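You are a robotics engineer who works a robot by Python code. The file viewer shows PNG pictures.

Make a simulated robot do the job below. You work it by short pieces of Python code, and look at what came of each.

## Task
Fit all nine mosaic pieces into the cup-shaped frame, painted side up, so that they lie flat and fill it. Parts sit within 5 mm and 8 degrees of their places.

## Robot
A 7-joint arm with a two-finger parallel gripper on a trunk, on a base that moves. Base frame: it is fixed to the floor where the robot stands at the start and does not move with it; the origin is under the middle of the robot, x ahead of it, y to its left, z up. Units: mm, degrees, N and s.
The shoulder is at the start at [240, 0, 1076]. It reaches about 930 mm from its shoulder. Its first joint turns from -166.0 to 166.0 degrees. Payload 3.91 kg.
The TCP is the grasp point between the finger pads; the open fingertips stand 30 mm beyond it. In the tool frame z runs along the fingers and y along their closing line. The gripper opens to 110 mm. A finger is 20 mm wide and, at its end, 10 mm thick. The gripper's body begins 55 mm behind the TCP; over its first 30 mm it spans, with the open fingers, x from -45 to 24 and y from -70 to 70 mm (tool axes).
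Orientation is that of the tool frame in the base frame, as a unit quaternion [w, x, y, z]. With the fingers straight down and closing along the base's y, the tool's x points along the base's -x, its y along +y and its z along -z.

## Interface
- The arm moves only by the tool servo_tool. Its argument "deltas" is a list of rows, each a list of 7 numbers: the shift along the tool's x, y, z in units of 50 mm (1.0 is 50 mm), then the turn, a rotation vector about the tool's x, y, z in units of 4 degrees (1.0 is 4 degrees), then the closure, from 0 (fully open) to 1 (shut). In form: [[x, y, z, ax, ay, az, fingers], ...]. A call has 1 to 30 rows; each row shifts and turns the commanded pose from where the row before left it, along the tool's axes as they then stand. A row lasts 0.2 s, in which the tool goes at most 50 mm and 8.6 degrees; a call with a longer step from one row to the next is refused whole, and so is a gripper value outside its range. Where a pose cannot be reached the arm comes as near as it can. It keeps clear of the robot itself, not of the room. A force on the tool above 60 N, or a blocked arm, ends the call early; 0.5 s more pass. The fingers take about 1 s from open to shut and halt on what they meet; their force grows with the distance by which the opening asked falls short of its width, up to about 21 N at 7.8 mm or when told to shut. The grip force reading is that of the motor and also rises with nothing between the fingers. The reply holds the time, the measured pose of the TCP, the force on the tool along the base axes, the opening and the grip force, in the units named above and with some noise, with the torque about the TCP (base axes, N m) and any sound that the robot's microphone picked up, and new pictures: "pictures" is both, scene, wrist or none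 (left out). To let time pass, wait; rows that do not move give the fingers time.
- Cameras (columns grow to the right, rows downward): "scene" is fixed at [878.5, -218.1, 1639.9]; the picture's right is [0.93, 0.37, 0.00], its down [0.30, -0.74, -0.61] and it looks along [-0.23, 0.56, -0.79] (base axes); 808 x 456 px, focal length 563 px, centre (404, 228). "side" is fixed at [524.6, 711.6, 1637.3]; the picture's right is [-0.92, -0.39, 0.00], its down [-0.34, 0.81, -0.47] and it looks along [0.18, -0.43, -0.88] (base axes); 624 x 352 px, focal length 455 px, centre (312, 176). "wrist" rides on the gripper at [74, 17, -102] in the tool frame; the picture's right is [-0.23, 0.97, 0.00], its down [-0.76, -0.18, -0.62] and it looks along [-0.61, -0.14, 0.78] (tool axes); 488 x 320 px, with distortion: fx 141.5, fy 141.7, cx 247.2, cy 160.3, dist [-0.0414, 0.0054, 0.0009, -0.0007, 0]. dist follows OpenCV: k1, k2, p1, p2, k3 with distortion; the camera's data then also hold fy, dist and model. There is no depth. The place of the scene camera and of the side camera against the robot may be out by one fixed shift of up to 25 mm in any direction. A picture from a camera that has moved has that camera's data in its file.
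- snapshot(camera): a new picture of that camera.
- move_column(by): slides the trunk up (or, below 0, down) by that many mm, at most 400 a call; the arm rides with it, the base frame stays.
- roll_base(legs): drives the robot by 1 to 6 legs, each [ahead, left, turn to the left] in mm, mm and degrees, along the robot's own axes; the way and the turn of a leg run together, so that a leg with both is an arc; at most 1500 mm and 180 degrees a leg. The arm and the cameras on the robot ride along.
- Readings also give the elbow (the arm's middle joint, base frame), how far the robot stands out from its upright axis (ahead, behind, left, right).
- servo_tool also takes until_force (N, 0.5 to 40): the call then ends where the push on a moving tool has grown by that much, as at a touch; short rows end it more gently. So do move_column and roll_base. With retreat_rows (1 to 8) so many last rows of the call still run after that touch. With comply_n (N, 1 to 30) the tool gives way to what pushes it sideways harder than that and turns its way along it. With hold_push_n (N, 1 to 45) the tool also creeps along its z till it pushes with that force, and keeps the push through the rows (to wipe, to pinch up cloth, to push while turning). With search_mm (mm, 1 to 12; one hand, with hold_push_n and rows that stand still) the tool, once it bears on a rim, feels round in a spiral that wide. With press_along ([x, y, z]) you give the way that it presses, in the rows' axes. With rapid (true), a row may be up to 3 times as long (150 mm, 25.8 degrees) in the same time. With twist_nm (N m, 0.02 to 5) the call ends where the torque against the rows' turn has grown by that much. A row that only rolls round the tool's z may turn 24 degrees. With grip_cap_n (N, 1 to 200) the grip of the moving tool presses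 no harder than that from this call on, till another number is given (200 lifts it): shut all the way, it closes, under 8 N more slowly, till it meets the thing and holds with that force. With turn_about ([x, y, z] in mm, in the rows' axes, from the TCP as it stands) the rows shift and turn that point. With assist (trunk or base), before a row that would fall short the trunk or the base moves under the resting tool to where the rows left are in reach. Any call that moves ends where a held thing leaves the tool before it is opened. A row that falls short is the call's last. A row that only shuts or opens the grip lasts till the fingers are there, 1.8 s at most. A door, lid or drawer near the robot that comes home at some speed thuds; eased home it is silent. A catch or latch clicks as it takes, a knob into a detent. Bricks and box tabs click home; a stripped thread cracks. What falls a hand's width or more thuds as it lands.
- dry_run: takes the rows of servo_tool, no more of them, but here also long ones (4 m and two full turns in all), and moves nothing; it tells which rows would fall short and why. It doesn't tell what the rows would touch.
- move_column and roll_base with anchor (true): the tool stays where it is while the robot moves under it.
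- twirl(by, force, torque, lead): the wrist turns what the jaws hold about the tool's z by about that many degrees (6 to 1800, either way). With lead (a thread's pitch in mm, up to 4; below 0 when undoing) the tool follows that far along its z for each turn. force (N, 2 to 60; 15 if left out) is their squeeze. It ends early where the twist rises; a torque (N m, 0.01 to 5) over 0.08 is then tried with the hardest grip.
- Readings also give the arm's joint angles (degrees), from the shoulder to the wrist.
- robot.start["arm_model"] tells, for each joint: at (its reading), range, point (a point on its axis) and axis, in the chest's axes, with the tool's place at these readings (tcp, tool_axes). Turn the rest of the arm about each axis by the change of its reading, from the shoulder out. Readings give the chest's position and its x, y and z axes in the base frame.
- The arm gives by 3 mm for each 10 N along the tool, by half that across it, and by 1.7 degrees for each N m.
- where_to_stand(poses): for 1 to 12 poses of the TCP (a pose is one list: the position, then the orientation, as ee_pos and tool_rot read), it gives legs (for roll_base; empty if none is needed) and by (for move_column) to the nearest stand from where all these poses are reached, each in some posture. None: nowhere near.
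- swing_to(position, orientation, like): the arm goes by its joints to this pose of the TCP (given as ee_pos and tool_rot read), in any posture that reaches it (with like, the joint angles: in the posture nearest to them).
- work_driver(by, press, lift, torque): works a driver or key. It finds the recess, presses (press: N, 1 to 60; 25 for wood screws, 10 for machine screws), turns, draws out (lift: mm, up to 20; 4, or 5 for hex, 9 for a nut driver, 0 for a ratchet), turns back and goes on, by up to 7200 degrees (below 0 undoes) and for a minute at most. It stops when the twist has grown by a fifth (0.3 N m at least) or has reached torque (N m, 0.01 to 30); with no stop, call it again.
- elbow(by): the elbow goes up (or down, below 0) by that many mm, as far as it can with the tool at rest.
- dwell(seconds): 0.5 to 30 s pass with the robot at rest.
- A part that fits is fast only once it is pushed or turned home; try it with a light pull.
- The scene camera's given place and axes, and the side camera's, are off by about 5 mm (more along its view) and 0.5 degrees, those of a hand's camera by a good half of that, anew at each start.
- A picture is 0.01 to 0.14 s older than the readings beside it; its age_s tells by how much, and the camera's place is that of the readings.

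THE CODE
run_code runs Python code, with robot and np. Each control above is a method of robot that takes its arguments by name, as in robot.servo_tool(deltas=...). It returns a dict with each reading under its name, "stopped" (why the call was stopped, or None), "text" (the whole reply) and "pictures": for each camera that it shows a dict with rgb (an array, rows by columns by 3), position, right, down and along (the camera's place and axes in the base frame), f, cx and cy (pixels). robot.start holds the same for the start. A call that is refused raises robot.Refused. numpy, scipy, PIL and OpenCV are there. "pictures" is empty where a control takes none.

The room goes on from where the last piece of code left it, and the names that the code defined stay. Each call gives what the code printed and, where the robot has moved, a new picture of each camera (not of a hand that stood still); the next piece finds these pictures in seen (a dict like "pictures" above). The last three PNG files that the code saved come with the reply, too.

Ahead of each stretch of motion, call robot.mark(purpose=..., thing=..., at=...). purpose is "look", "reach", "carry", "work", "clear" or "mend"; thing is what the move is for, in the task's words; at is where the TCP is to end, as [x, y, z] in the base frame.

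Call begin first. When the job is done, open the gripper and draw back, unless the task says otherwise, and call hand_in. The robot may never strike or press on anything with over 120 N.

Request:
begin()

```text
The code runs in /workdir/runs/start0.
time: 0.0
ee_pos: [627.5, -153.6, 1011.2]
tool_rot: [0.001, 0.0, 1.0, 0.0]
force: [-0.2, 0.5, 0.4]
moment: [0.04, 0.0, -0.04]
grip_width: 109.9
grasp_force: 0.2
joint angles: [78.1, 91.1, -68.6, 116.3, -79.1, 108.6, -139.8]
elbow: [344.7, -345.3, 1096.7]
trunk travel left (down, up): [-591.0, 91.0]
robot x, y, heading: [2.3, -8.0, 0.1]
stands out: [679.0, 340.0, 340.0, 414.0]
chest position: [138.9, -0.7, 1075.7]
chest axes: [[1.0, 0.0, 0.0], [0.0, 1.0, 0.0], [0.0, 0.0, 1.0]]
at 0 s; pictures: scene, wrist, side
```

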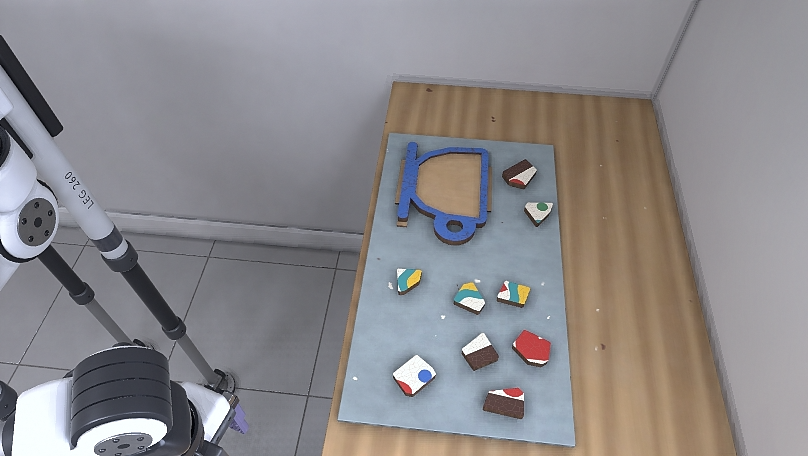

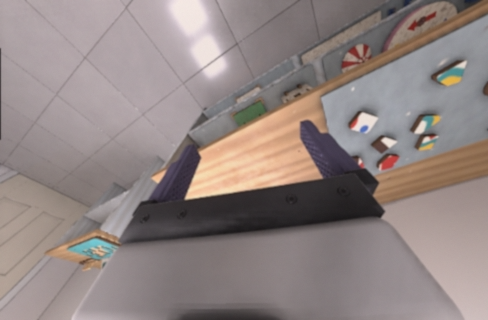

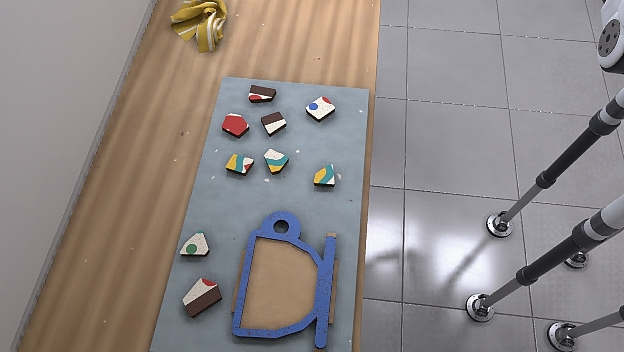

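```python
import numpy as np, cv2
from PIL import Image
print(robot.start.keys())
for k,v in robot.start.items():
    if k not in('pictures','text'): print(k,v)
for c,p in robot.start['pictures'].items():
    print(c,{k:(v if k!='rgb' else v.shape) for k,v in p.items()})
P0=robot.start['pictures']
def crop(im,box,s,name):
    x0,y0,x1,y1=box
    Image.fromarray(im[y0:y1,x0:x1]).resize(((x1-x0)*s,(y1-y0)*s),Image.BICUBIC).save(name)
crop(P0['scene']['rgb'],(370,120,580,270),6,'a.png')
crop(P0['scene']['rgb'],(370,250,580,430),6,'b.png')
crop(P0['side']['rgb'],(160,70,370,352),5,'c.png')
```

```text
dict_keys(['stopped', 'text', 'time', 'ee_pos', 'tool_rot', 'force', 'moment', 'grip_width', 'grasp_force', 'joint angles', 'elbow', 'trunk travel left (down, up)', 'robot x, y, heading', 'stands out', 'chest position', 'chest axes', 'pictures', 'arm_model'])
stopped None
time 0.0
ee_pos [627.5, -153.6, 1011.2]
tool_rot [0.001, 0.0, 1.0, 0.0]
force [-0.2, 0.5, 0.4]
moment [0.04, 0.0, -0.04]
grip_width 109.9
grasp_force 0.2
joint angles [78.1, 91.1, -68.6, 116.3, -79.1, 108.6, -139.8]
elbow [344.7, -345.3, 1096.7]
trunk travel left (down, up) [-591.0, 91.0]
robot x, y, heading [2.3, -8.0, 0.1]
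stands out [679.0, 340.0, 340.0, 414.0]
chest position [138.9, -0.7, 1075.7]
chest axes [[1.0, 0.0, 0.0], [0.0, 1.0, 0.0], [0.0, 0.0, 1.0]]
arm_model {'at': [78.1, 91.13, -68.61, 116.31, -79.1, 108.55, -139.79], 'range': [[-164.0, 164.0], [-66.0, 124.0], [-147.0, 147.0], [2.0, 147.0], [-164.0, 164.0], [-115.0, 115.0], [-172.0, 172.0]], 'point': [[100.0, 0.0, 100.0], [100.0, 0.0, 0.0], [122.3, -105.7, 2.1], [206.3, -345.2, 20.0], [310.5, -302.5, 62.9], [487.7, -152.7, 140.8], [487.7, -152.7, 70.8]], 'axis': [[0.0, 0.0, -1.0], [-0.9785, -0.2062, 0.0], [0.2061, -0.9783, 0.0198], [-0.3606, -0.0572, 0.931], [0.7241, 0.612, 0.3181], [-0.6455, 0.7637, 0.0], [-0.0001, 0.0, -1.0]], 'slides': [False, False, False, False, False, False, False], 'tcp': [487.7, -152.7, -64.2], 'tool_axes': [[-1.0, 0.0001, 0.0001], [0.0001, 1.0, 0.0], [-0.0001, 0.0, -1.0]]}
scene {'position': array([ 878.5, -218.1, 1639.9]), 'right': array([0.9275, 0.3739, 0.    ]), 'down': array([ 0.297 , -0.7368, -0.6074]), 'along': array([-0.2271,  0.5634, -0.7944]), 'f': 562.7, 'cx': 404.0, 'cy': 228.0, 'age_s': 0.089, 'rgb': (456, 808, 3)}
wrist {'position': array([ 554.6, -136.7, 1114. ]), 'right': array([ 2.281e-01,  9.736e-01, -9.000e-04]), 'down': array([ 0.7616, -0.1779,  0.6232]), 'along': array([ 0.6065, -0.1428, -0.7821]), 'f': 141.5, 'cx': 247.2, 'cy': 160.3, 'fy': 141.7, 'dist': array([-0.0414,  0.0054,  0.0009, -0.0007,  0.    ]), 'model': 'radial', 'age_s': 0.09, 'rgb': (320, 488, 3)}
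side {'position': array([ 524.6,  711.6, 1637.3]), 'right': array([-0.9227, -0.3855,  0.    ]), 'down': array([-0.34  ,  0.8138, -0.4713]), 'along': array([ 0.1817, -0.4348, -0.882 ]), 'f': 454.6, 'cx': 312.0, 'cy': 176.0, 'age_s': 0.119, 'rgb': (352, 624, 3)}
at 0 s; pictures: a.png, b.png, c.png
```

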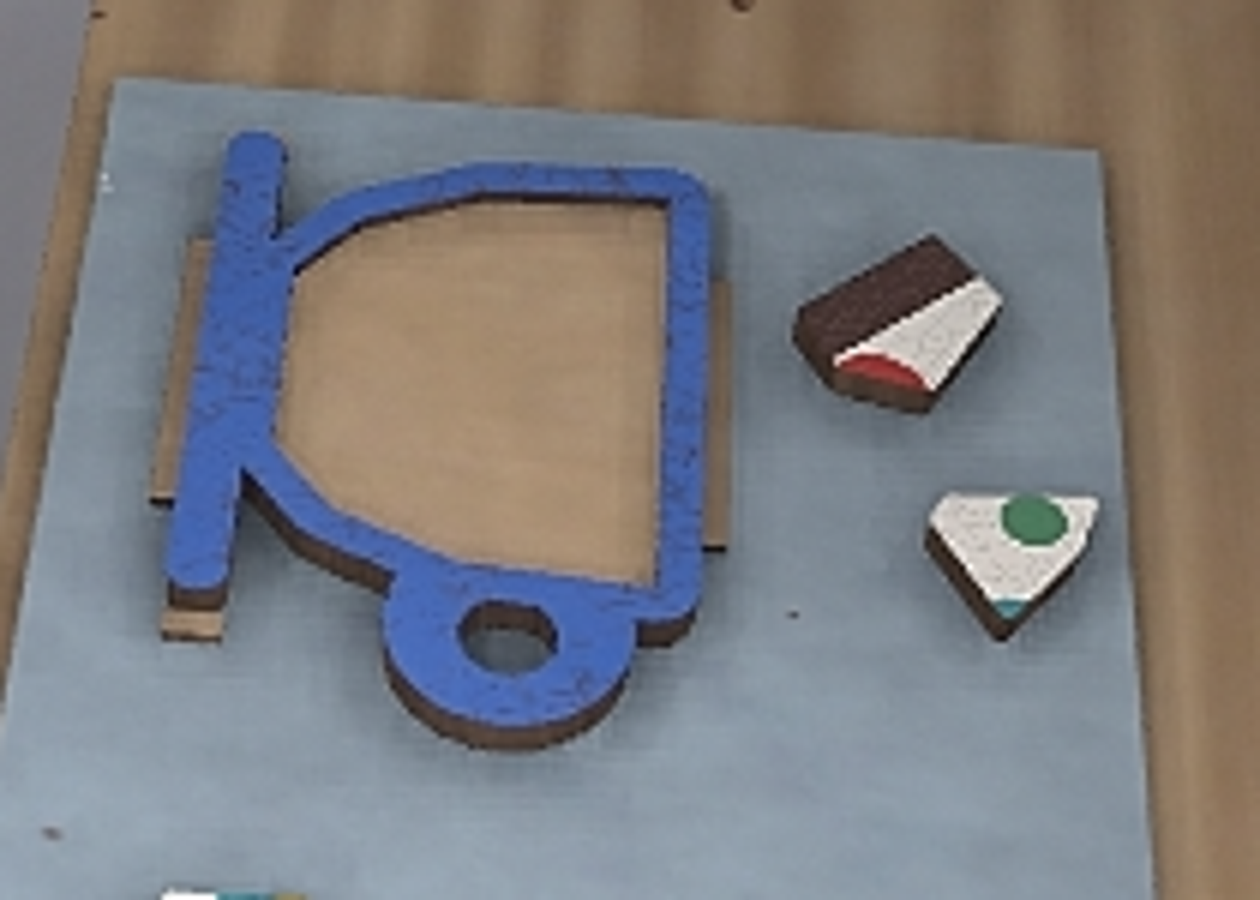

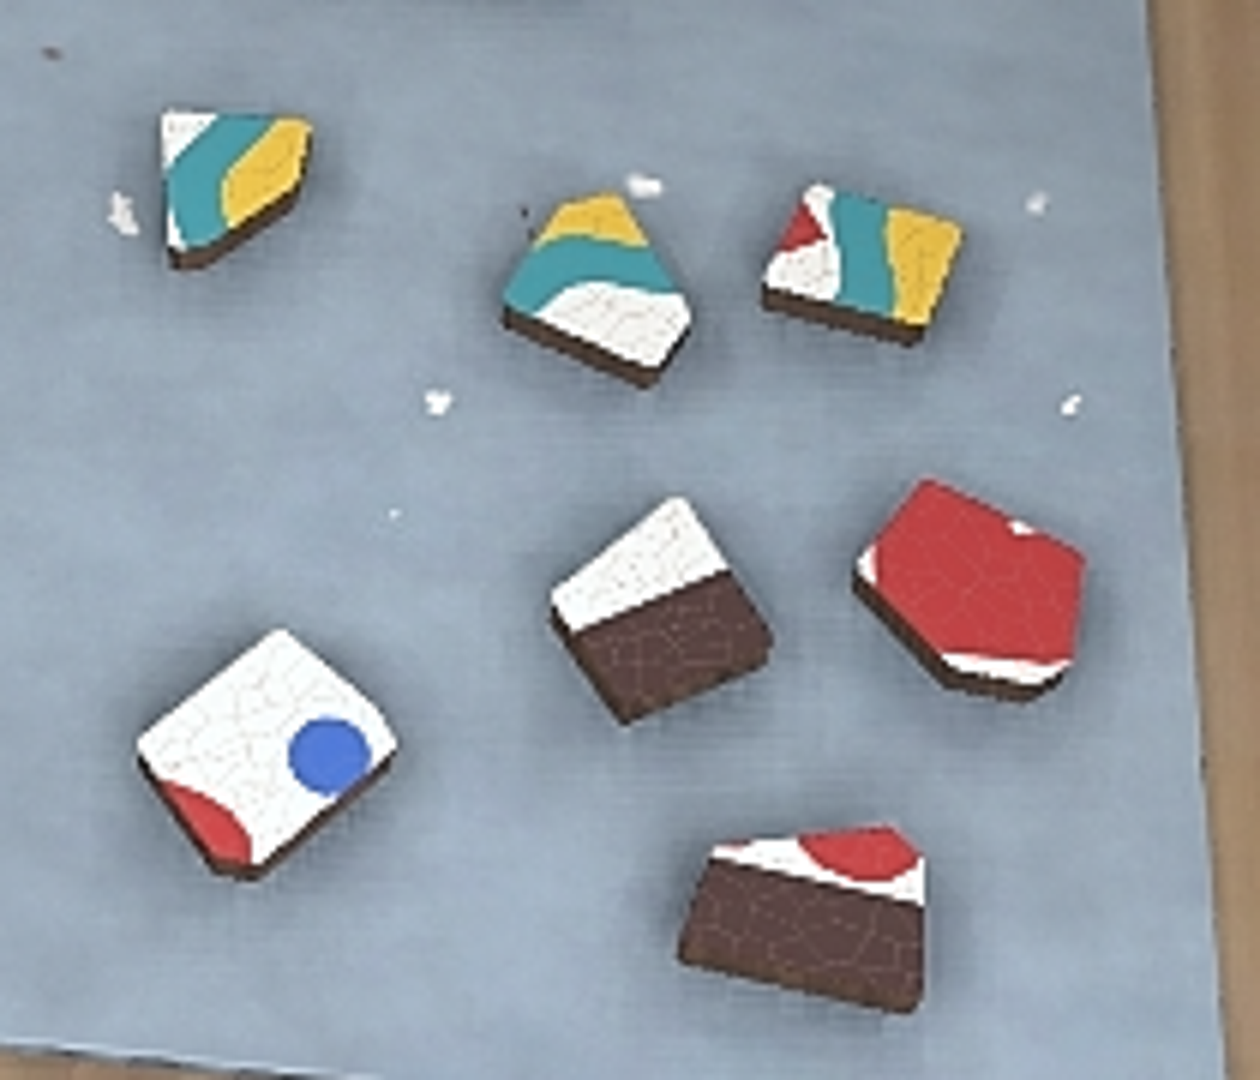

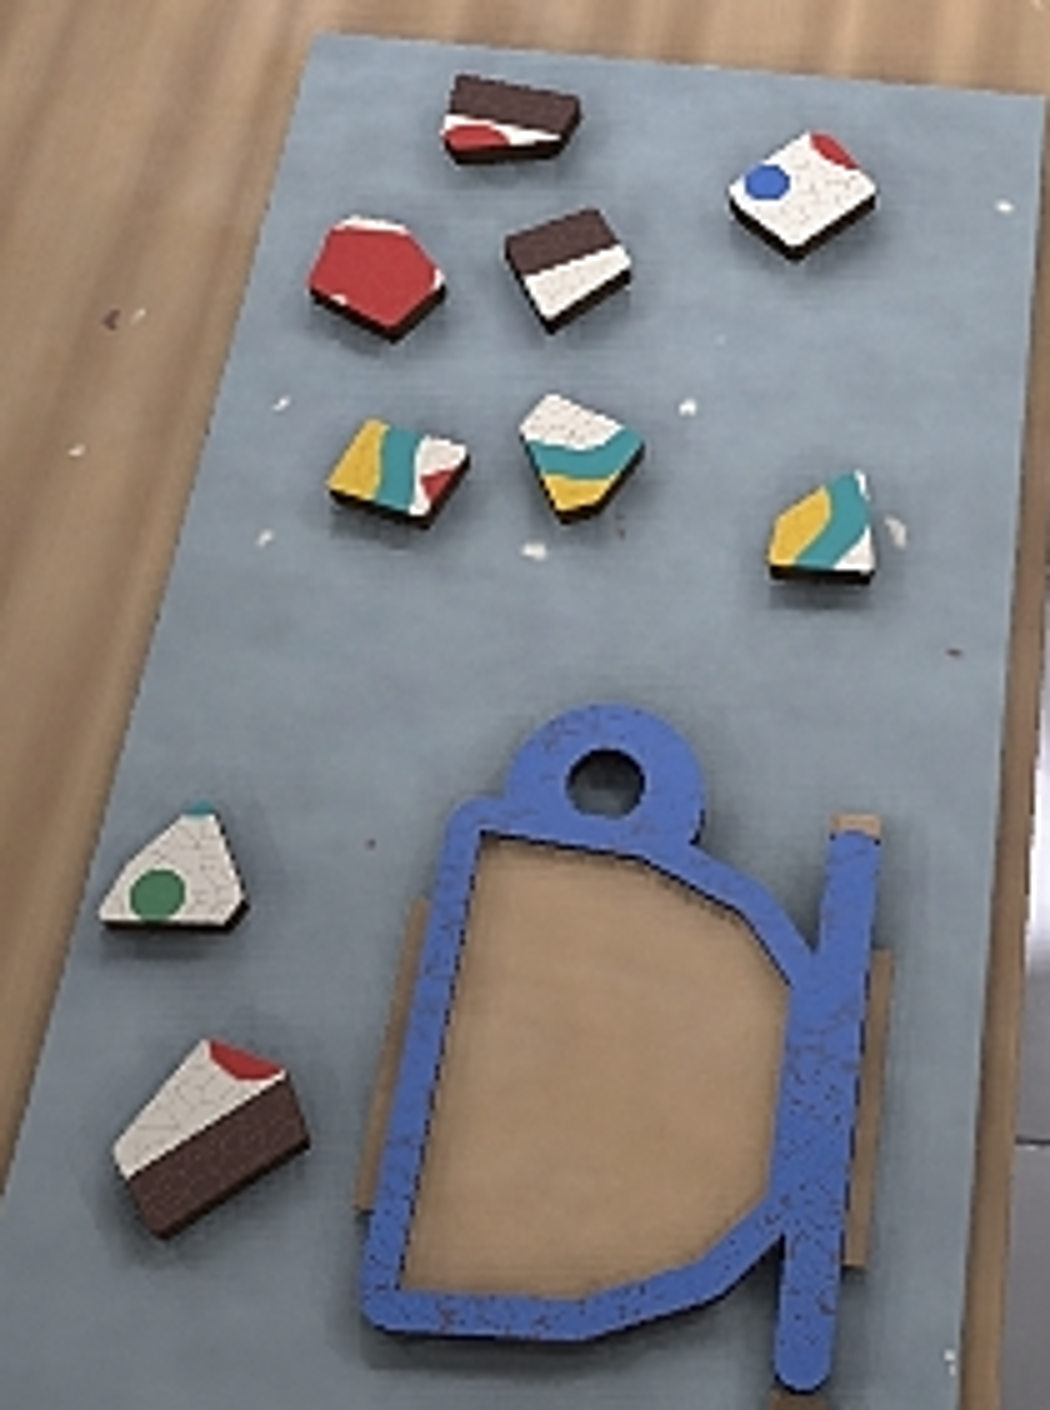

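```python
def snap(cam,n=12):
    L=[]
    for i in range(n):
        r=robot.snapshot(camera=cam)
        p=r['pictures'][cam]
        L.append(p['rgb'].astype(np.float32))
    q=dict(p); q['img']=np.mean(L,0); q['sd']=np.std(L,0).mean()
    q['reading']={k:v for k,v in r.items() if k not in ('pictures','text')}
    return q
S0=snap('scene',16); D0=snap('side',16); W0=snap('wrist',16)
print(S0['sd'],D0['sd'],W0['sd'],S0['reading'])
def cropf(im,box,s,name,g=1.0):
    x0,y0,x1,y1=box
    a=cv2.resize(im[y0:y1,x0:x1].astype(np.float32),None,fx=s,fy=s,interpolation=cv2.INTER_CUBIC)
    a=255*(np.clip(a,0,255)/255)**g
    Image.fromarray(a.astype(np.uint8)).save(name)
cropf(S0['img'],(370,120,580,270),6,'a.png')
cropf(S0['img'],(370,250,580,430),6,'b.png')
cropf(W0['img'],(0,0,488,320),3,'c.png')
```

```text
0.72486633 0.72829944 6.4207096 {'stopped': None, 'taken': ''}
at 0 s; pictures: a.png, b.png, c.png
```

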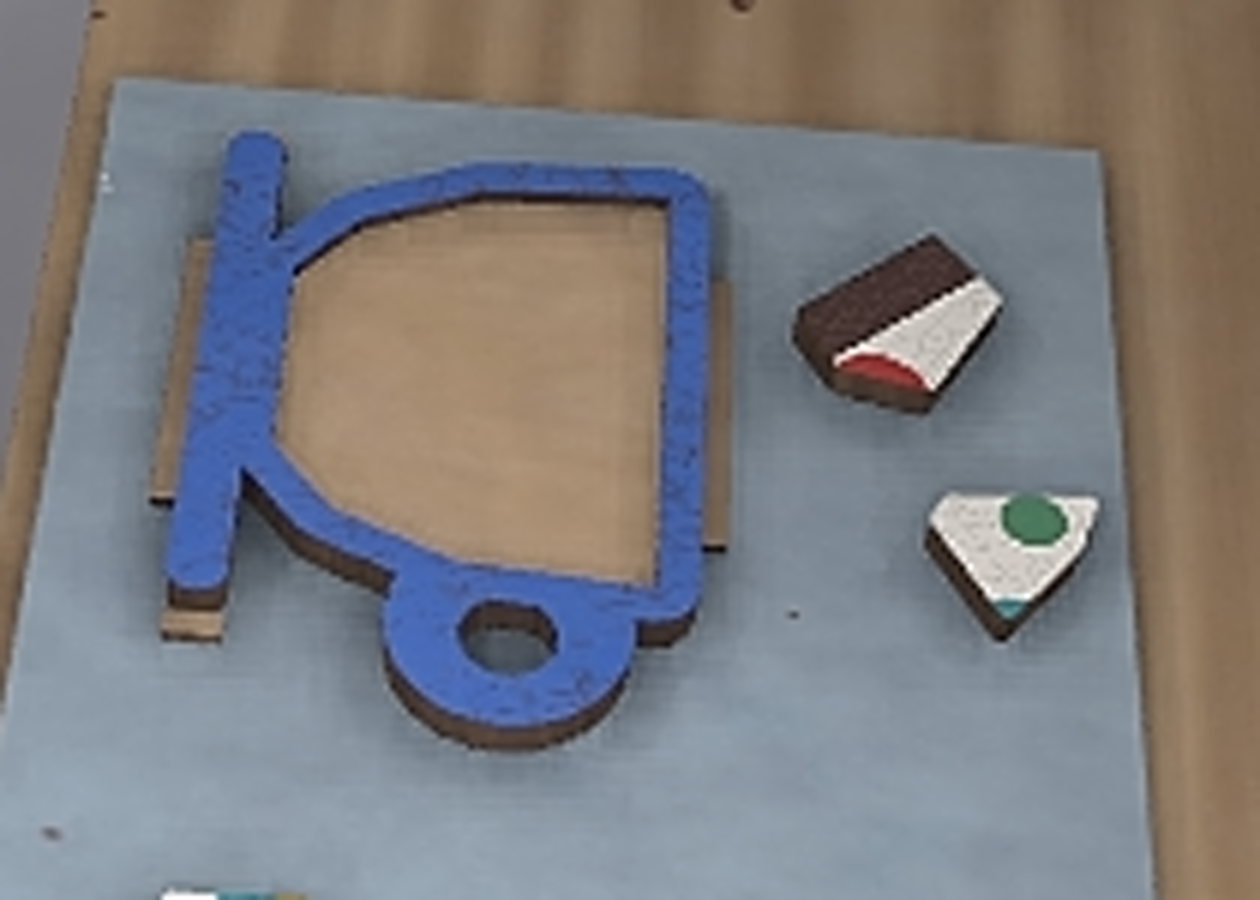

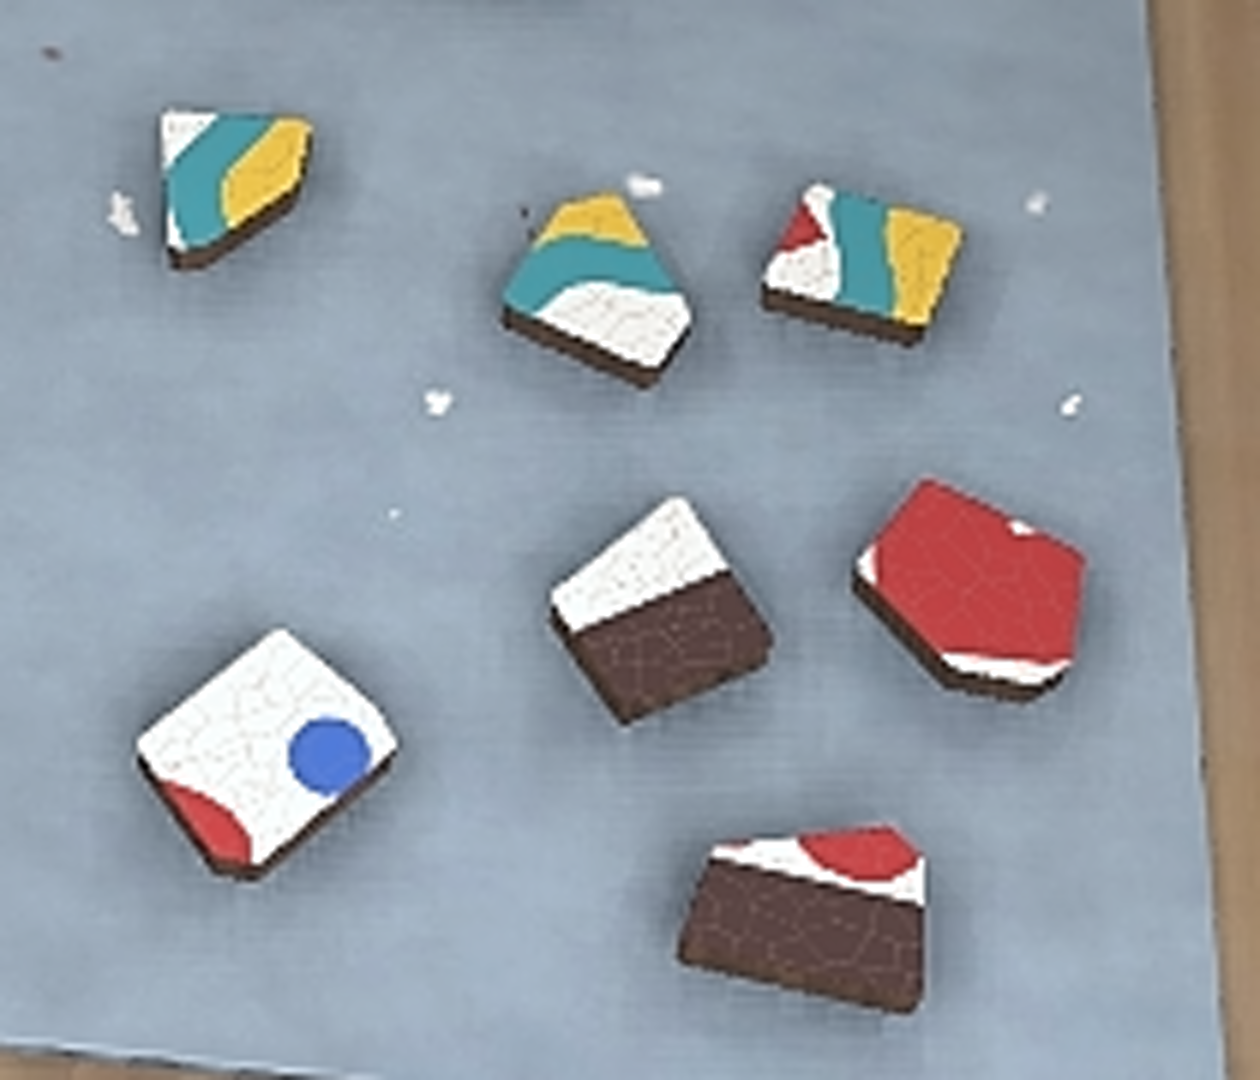

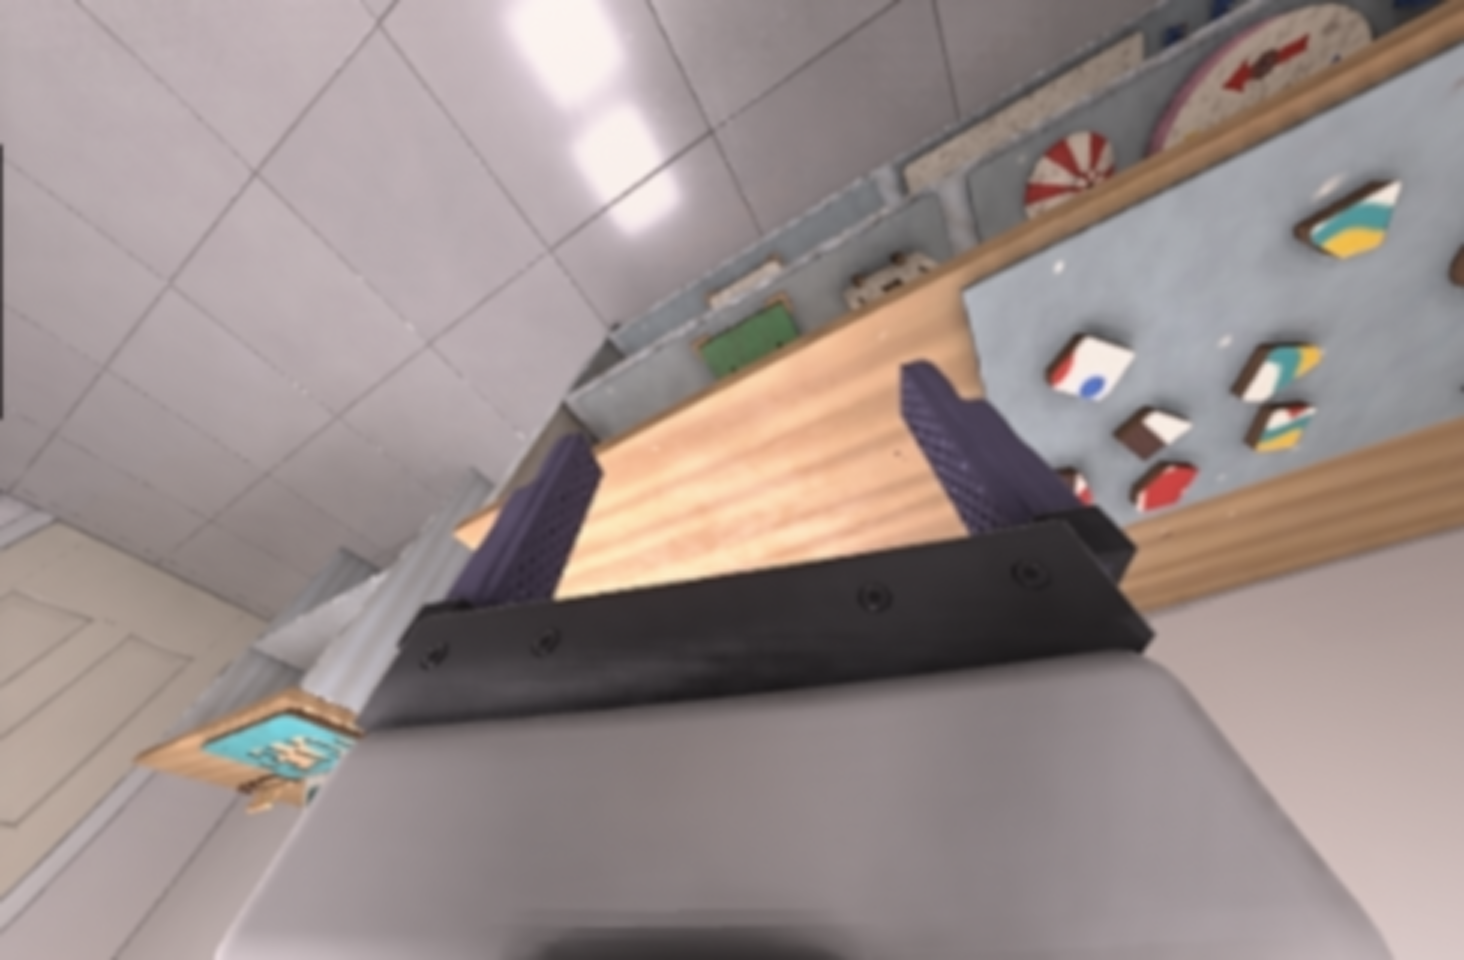

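```python
def Rcam(p):
    R=np.array([p['right'],p['down'],p['along']],float)
    U,_,Vt=np.linalg.svd(R); return U@Vt
def ray(p,uv):
    uv=np.atleast_2d(np.array(uv,float))
    if 'dist' in p:
        K=np.array([[p['f'],0,p['cx']],[0,p['fy'],p['cy']],[0,0,1]])
        n=cv2.undistortPointsIter(uv.reshape(-1,1,2),K,np.array(p['dist'],float),None,None,(3,100,1e-10)).reshape(-1,2)
    else:
        n=(uv-[p['cx'],p['cy']])/p['f']
    d=np.c_[n,np.ones(len(n))]@Rcam(p)
    return d/np.linalg.norm(d,axis=1,keepdims=True)
def proj(p,X):
    X=np.asarray(X,float); sh=X.shape[:-1]
    c=(X.reshape(-1,3)-p['position'])@Rcam(p).T
    x=c[:,0]/c[:,2]; y=c[:,1]/c[:,2]
    if 'dist' in p:
        k1,k2,p1,p2,k3=p['dist']; r2=x*x+y*y
        g=1+k1*r2+k2*r2**2+k3*r2**3
        x,y=x*g+2*p1*x*y+p2*(r2+2*x*x), y*g+p1*(r2+2*y*y)+2*p2*x*y
    return np.stack([p['cx']+p['f']*x,p['cy']+p.get('fy',p['f'])*y],-1).reshape(sh+(2,))
def onz(p,uv,z):
    d=ray(p,uv); t=(z-p['position'][2])/d[:,2]
    return p['position']+d*t[:,None]
def tri(obs):
    A=np.zeros((3,3));b=np.zeros(3)
    for p,uv in obs:
        d=ray(p,uv)[0]; M=np.eye(3)-np.outer(d,d); A+=M; b+=M@p['position']
    X=np.linalg.solve(A,b)
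    return X,[np.round(proj(p,X)-uv,2) for p,uv in obs]
sa=lambda x,y:np.array([370+(x+.5)/6-.5,120+(y+.5)/6-.5])
sb=lambda x,y:np.array([370+(x+.5)/6-.5,250+(y+.5)/6-.5])
dc=lambda x,y:np.array([160+(x+.5)/5-.5,70+(y+.5)/5-.5])
ww=lambda x,y:np.array([(x+.5)/3-.5,(y+.5)/3-.5])
pts={'blue':(sb(329,756),dc(767,183)),'green':(sa(1034,520),dc(158,895)),
'fr1':(sa(668,200),dc(403,1291)),'fr2':(sa(656,587),dc(479,828)),'fr3':(sa(274,440),dc(793,985)),'hole':(sa(508,636),dc(605,783)),
'crumb1':(sb(438,402),dc(688,406)),'crumb2':(sb(644,185),dc(534,550)),'crumb3':(sb(1071,404),dc(281,403)),'spot':(sb(51,52),dc(954,652)),'spot2':(sa(793,614),dc(371,843)),
'redtop':(sb(925,478),dc(394,328)),'mat':(np.array([575,445.]),dc(315,35)),'mat2':(np.array([338.5,420.]),dc(1043,98))}
for k,(a,b) in pts.items():
    X,e=tri([(S0,a),(D0,b)]); print(k,X.round(1),e)
for k,w in {'blue':ww(1092,388),'crumb1':ww(1225,341),'mat2':ww(962,291)}.items():
    print(k,tri([(S0,pts[k][0]),(D0,pts[k][1]),(W0,w)]), proj(W0,tri([(S0,pts[k][0]),(D0,pts[k][1])])[0]),w)
```

```text
blue [771.7 123.8 786.7] [array([-2.32, -0.03]), array([-1.6 , -0.08])]
green [860.9 533.6 788.2] [array([-2.99,  0.46]), array([-3.01, -0.39])]
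fr1 [705.6 630.1 787.8] [array([-3.04,  0.27]), array([-3.59, -0.26])]
fr2 [755.7 460.6 789.7] [array([-2.4 ,  0.16]), array([-2.33, -0.21])]
fr3 [618.  472.5 790.4] [array([-2.93, -0.07]), array([-3.06, -0.13])]
hole [717.8 424.2 789.6] [array([-2.51,  0.08]), array([-2.39, -0.17])]
crumb1 [761.2 241.  773.3] [array([-2.29,  0.01]), array([-1.78, -0.12])]
crumb2 [793.7 332.9 773.7] [array([-2.49,  0.12]), array([-2.09, -0.2 ])]
crumb3 [930.1 308.5 772.2] [array([-2.71,  0.27]), array([-2.08, -0.35])]
spot [609.6 309.9 775.9] [array([-2.06, -0.13]), array([-1.84, -0.01])]
spot2 [797.8 478.6 774.1] [array([-2.7 ,  0.26]), array([-2.62, -0.28])]
redtop [896.1 261.4 786.6] [array([-3.12,  0.23]), array([-2.32, -0.35])]
mat [1017.7  112.9  767.9] [array([-3.12,  0.17]), array([-1.86, -0.4 ])]
mat2 [672.5  14.2 769.7] [array([-1.96, -0.13]), array([-1.27,  0.06])]
blue (array([773.3396317 , 122.13657506, 786.41406733]), [array([-1.73,  1.35]), array([-1.97, -0.76]), array([ 1.19, -1.21])]) [365.78122797 127.13816956] [363.66666667 129.        ]
crumb1 (array([762.55179377, 239.47865585, 771.1260644 ]), [array([-1.89,  1.59]), array([-2.05, -0.36]), array([ 1.6 , -0.88])]) [411.22032841 112.11349558] [408.         113.33333333]
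mat2 (array([673.9891592 ,  12.25258047, 768.77485518]), [array([-1.62,  1.57]), array([-1.6 , -0.46]), array([ 1.23, -1.38])]) [322.62581279  94.56694358] [320.33333333  96.66666667]
at 0 s; pictures: none, as the robot has not moved
```

```python
def topview(p,z,x0,x1,y0,y1,s,img=None):
    xs=np.arange(x0,x1,1/s); ys=np.arange(y1,y0,-1/s)
    X,Y=np.meshgrid(xs,ys)
    uv=proj(p,np.stack([X,Y,np.full_like(X,z)],-1)).astype(np.float32)
    im=p['img'] if img is None else img
    return cv2.remap(im.astype(np.float32),uv[...,0],uv[...,1],cv2.INTER_CUBIC)
def save(a,name,g=1.0):
    Image.fromarray((255*(np.clip(a,0,255)/255)**g).astype(np.uint8)).save(name)
a=topview(S0,787,560,1000,40,680,2); b=topview(D0,787,560,1000,40,680,2)
save(np.hstack([a,b]),'a.png',0.8)
```

```text
at 0 s; pictures: a.png
```

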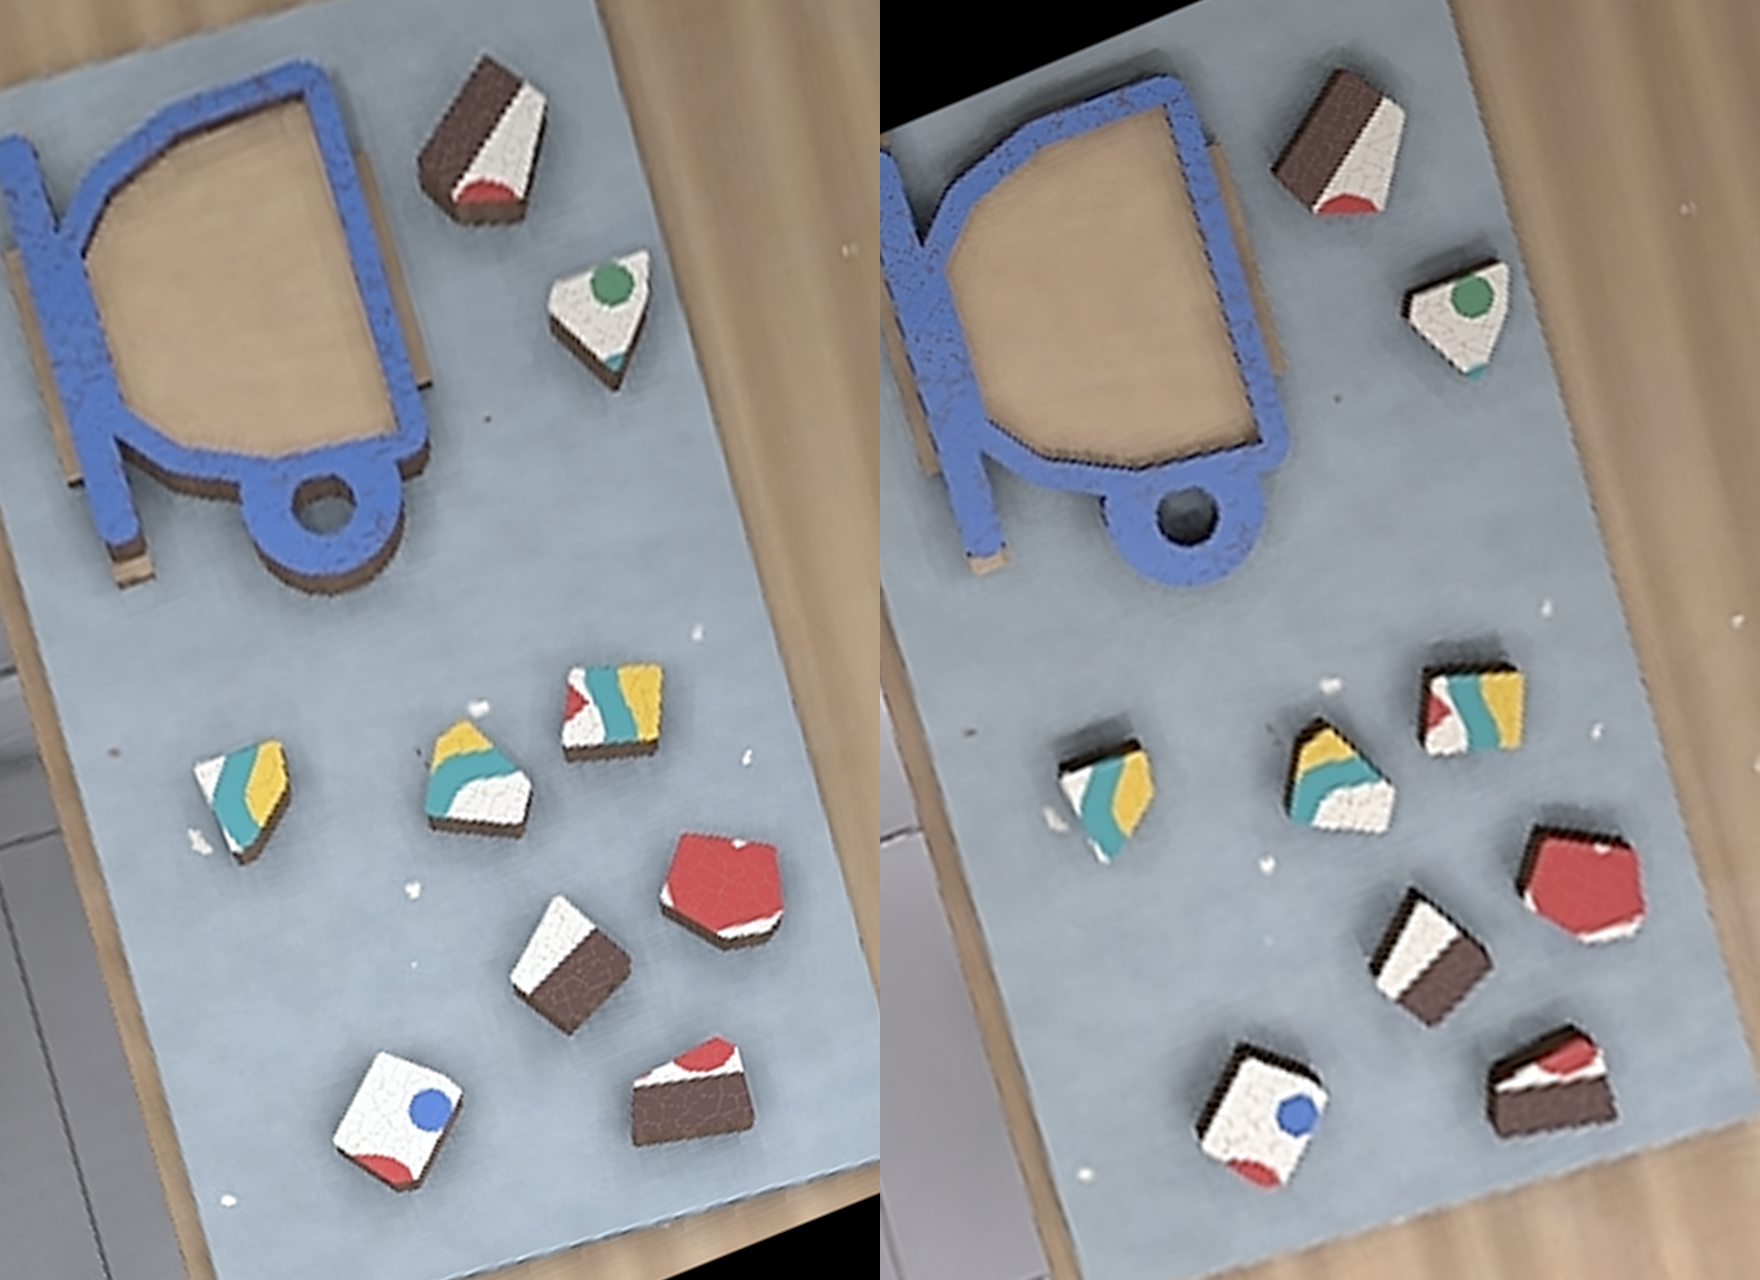

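```python
for uv in [(500,225),(480,308),(578,257),(562,337)]: print('side foot',onz(D0,uv,0).round(0))
for uv in [(222,383),(140,350)]: print('scene foot',onz(S0,uv,0).round(0))
print('table edge',onz(S0,[(393,82),(323,455),(653,98),(733,455)],770).round(0), onz(D0,[(380,0),(360,351)],770).round(0))
cen={'A':(802,612),'G':(861,528),'Y1':(682,283),'Y2':(799,292),'Y3':(867,327),'R':(921,238),'B1':(845,200),'B2':(906,135),'U':(759,122)}
def sheet(names,cams,z,name,s=6,h=45,g=0.75,polys=None):
    rows=[]
    for p in cams:
        row=[]
        for n in names:
            cx,cy=cen[n]
            a=topview(p,z,cx-h,cx+h,cy-h,cy+h,s)
            a=np.ascontiguousarray((255*(np.clip(a,0,255)/255)**g).astype(np.uint8))
            if polys is not None:
                q=np.c_[(polys[n][:,0]-(cx-h))*s,((cy+h)-polys[n][:,1])*s]
                cv2.polylines(a,[np.round(q*16).astype(np.int32)],True,(0,255,0),1,cv2.LINE_AA,4)
            cv2.putText(a,n,(5,22),0,0.8,(0,0,0),2)
            row.append(a)
        rows.append(np.hstack(row))
    Image.fromarray(np.vstack(rows)).save(name)
sheet(['A','G','Y1'],[S0,D0],787,'a.png');sheet(['Y2','Y3','R'],[S0,D0],787,'b.png');sheet(['B1','B2','U'],[S0,D0],787,'c.png')
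```

```text
side foot [[ 109. -178.    0.]]
side foot [[110. 164.   0.]]
side foot [[-185. -162.    0.]]
side foot [[-172.  152.    0.]]
scene foot [[119. 190.   0.]]
scene foot [[-180.  186.    0.]]
table edge [[ 438.  803.  770.]
 [ 677.  -40.  770.]
 [1031.  978.  770.]
 [1243.  188.  770.]] [[ 742. -290.  770.]
 [ 487.  579.  770.]]
at 0 s; pictures: a.png, b.png, c.png
```

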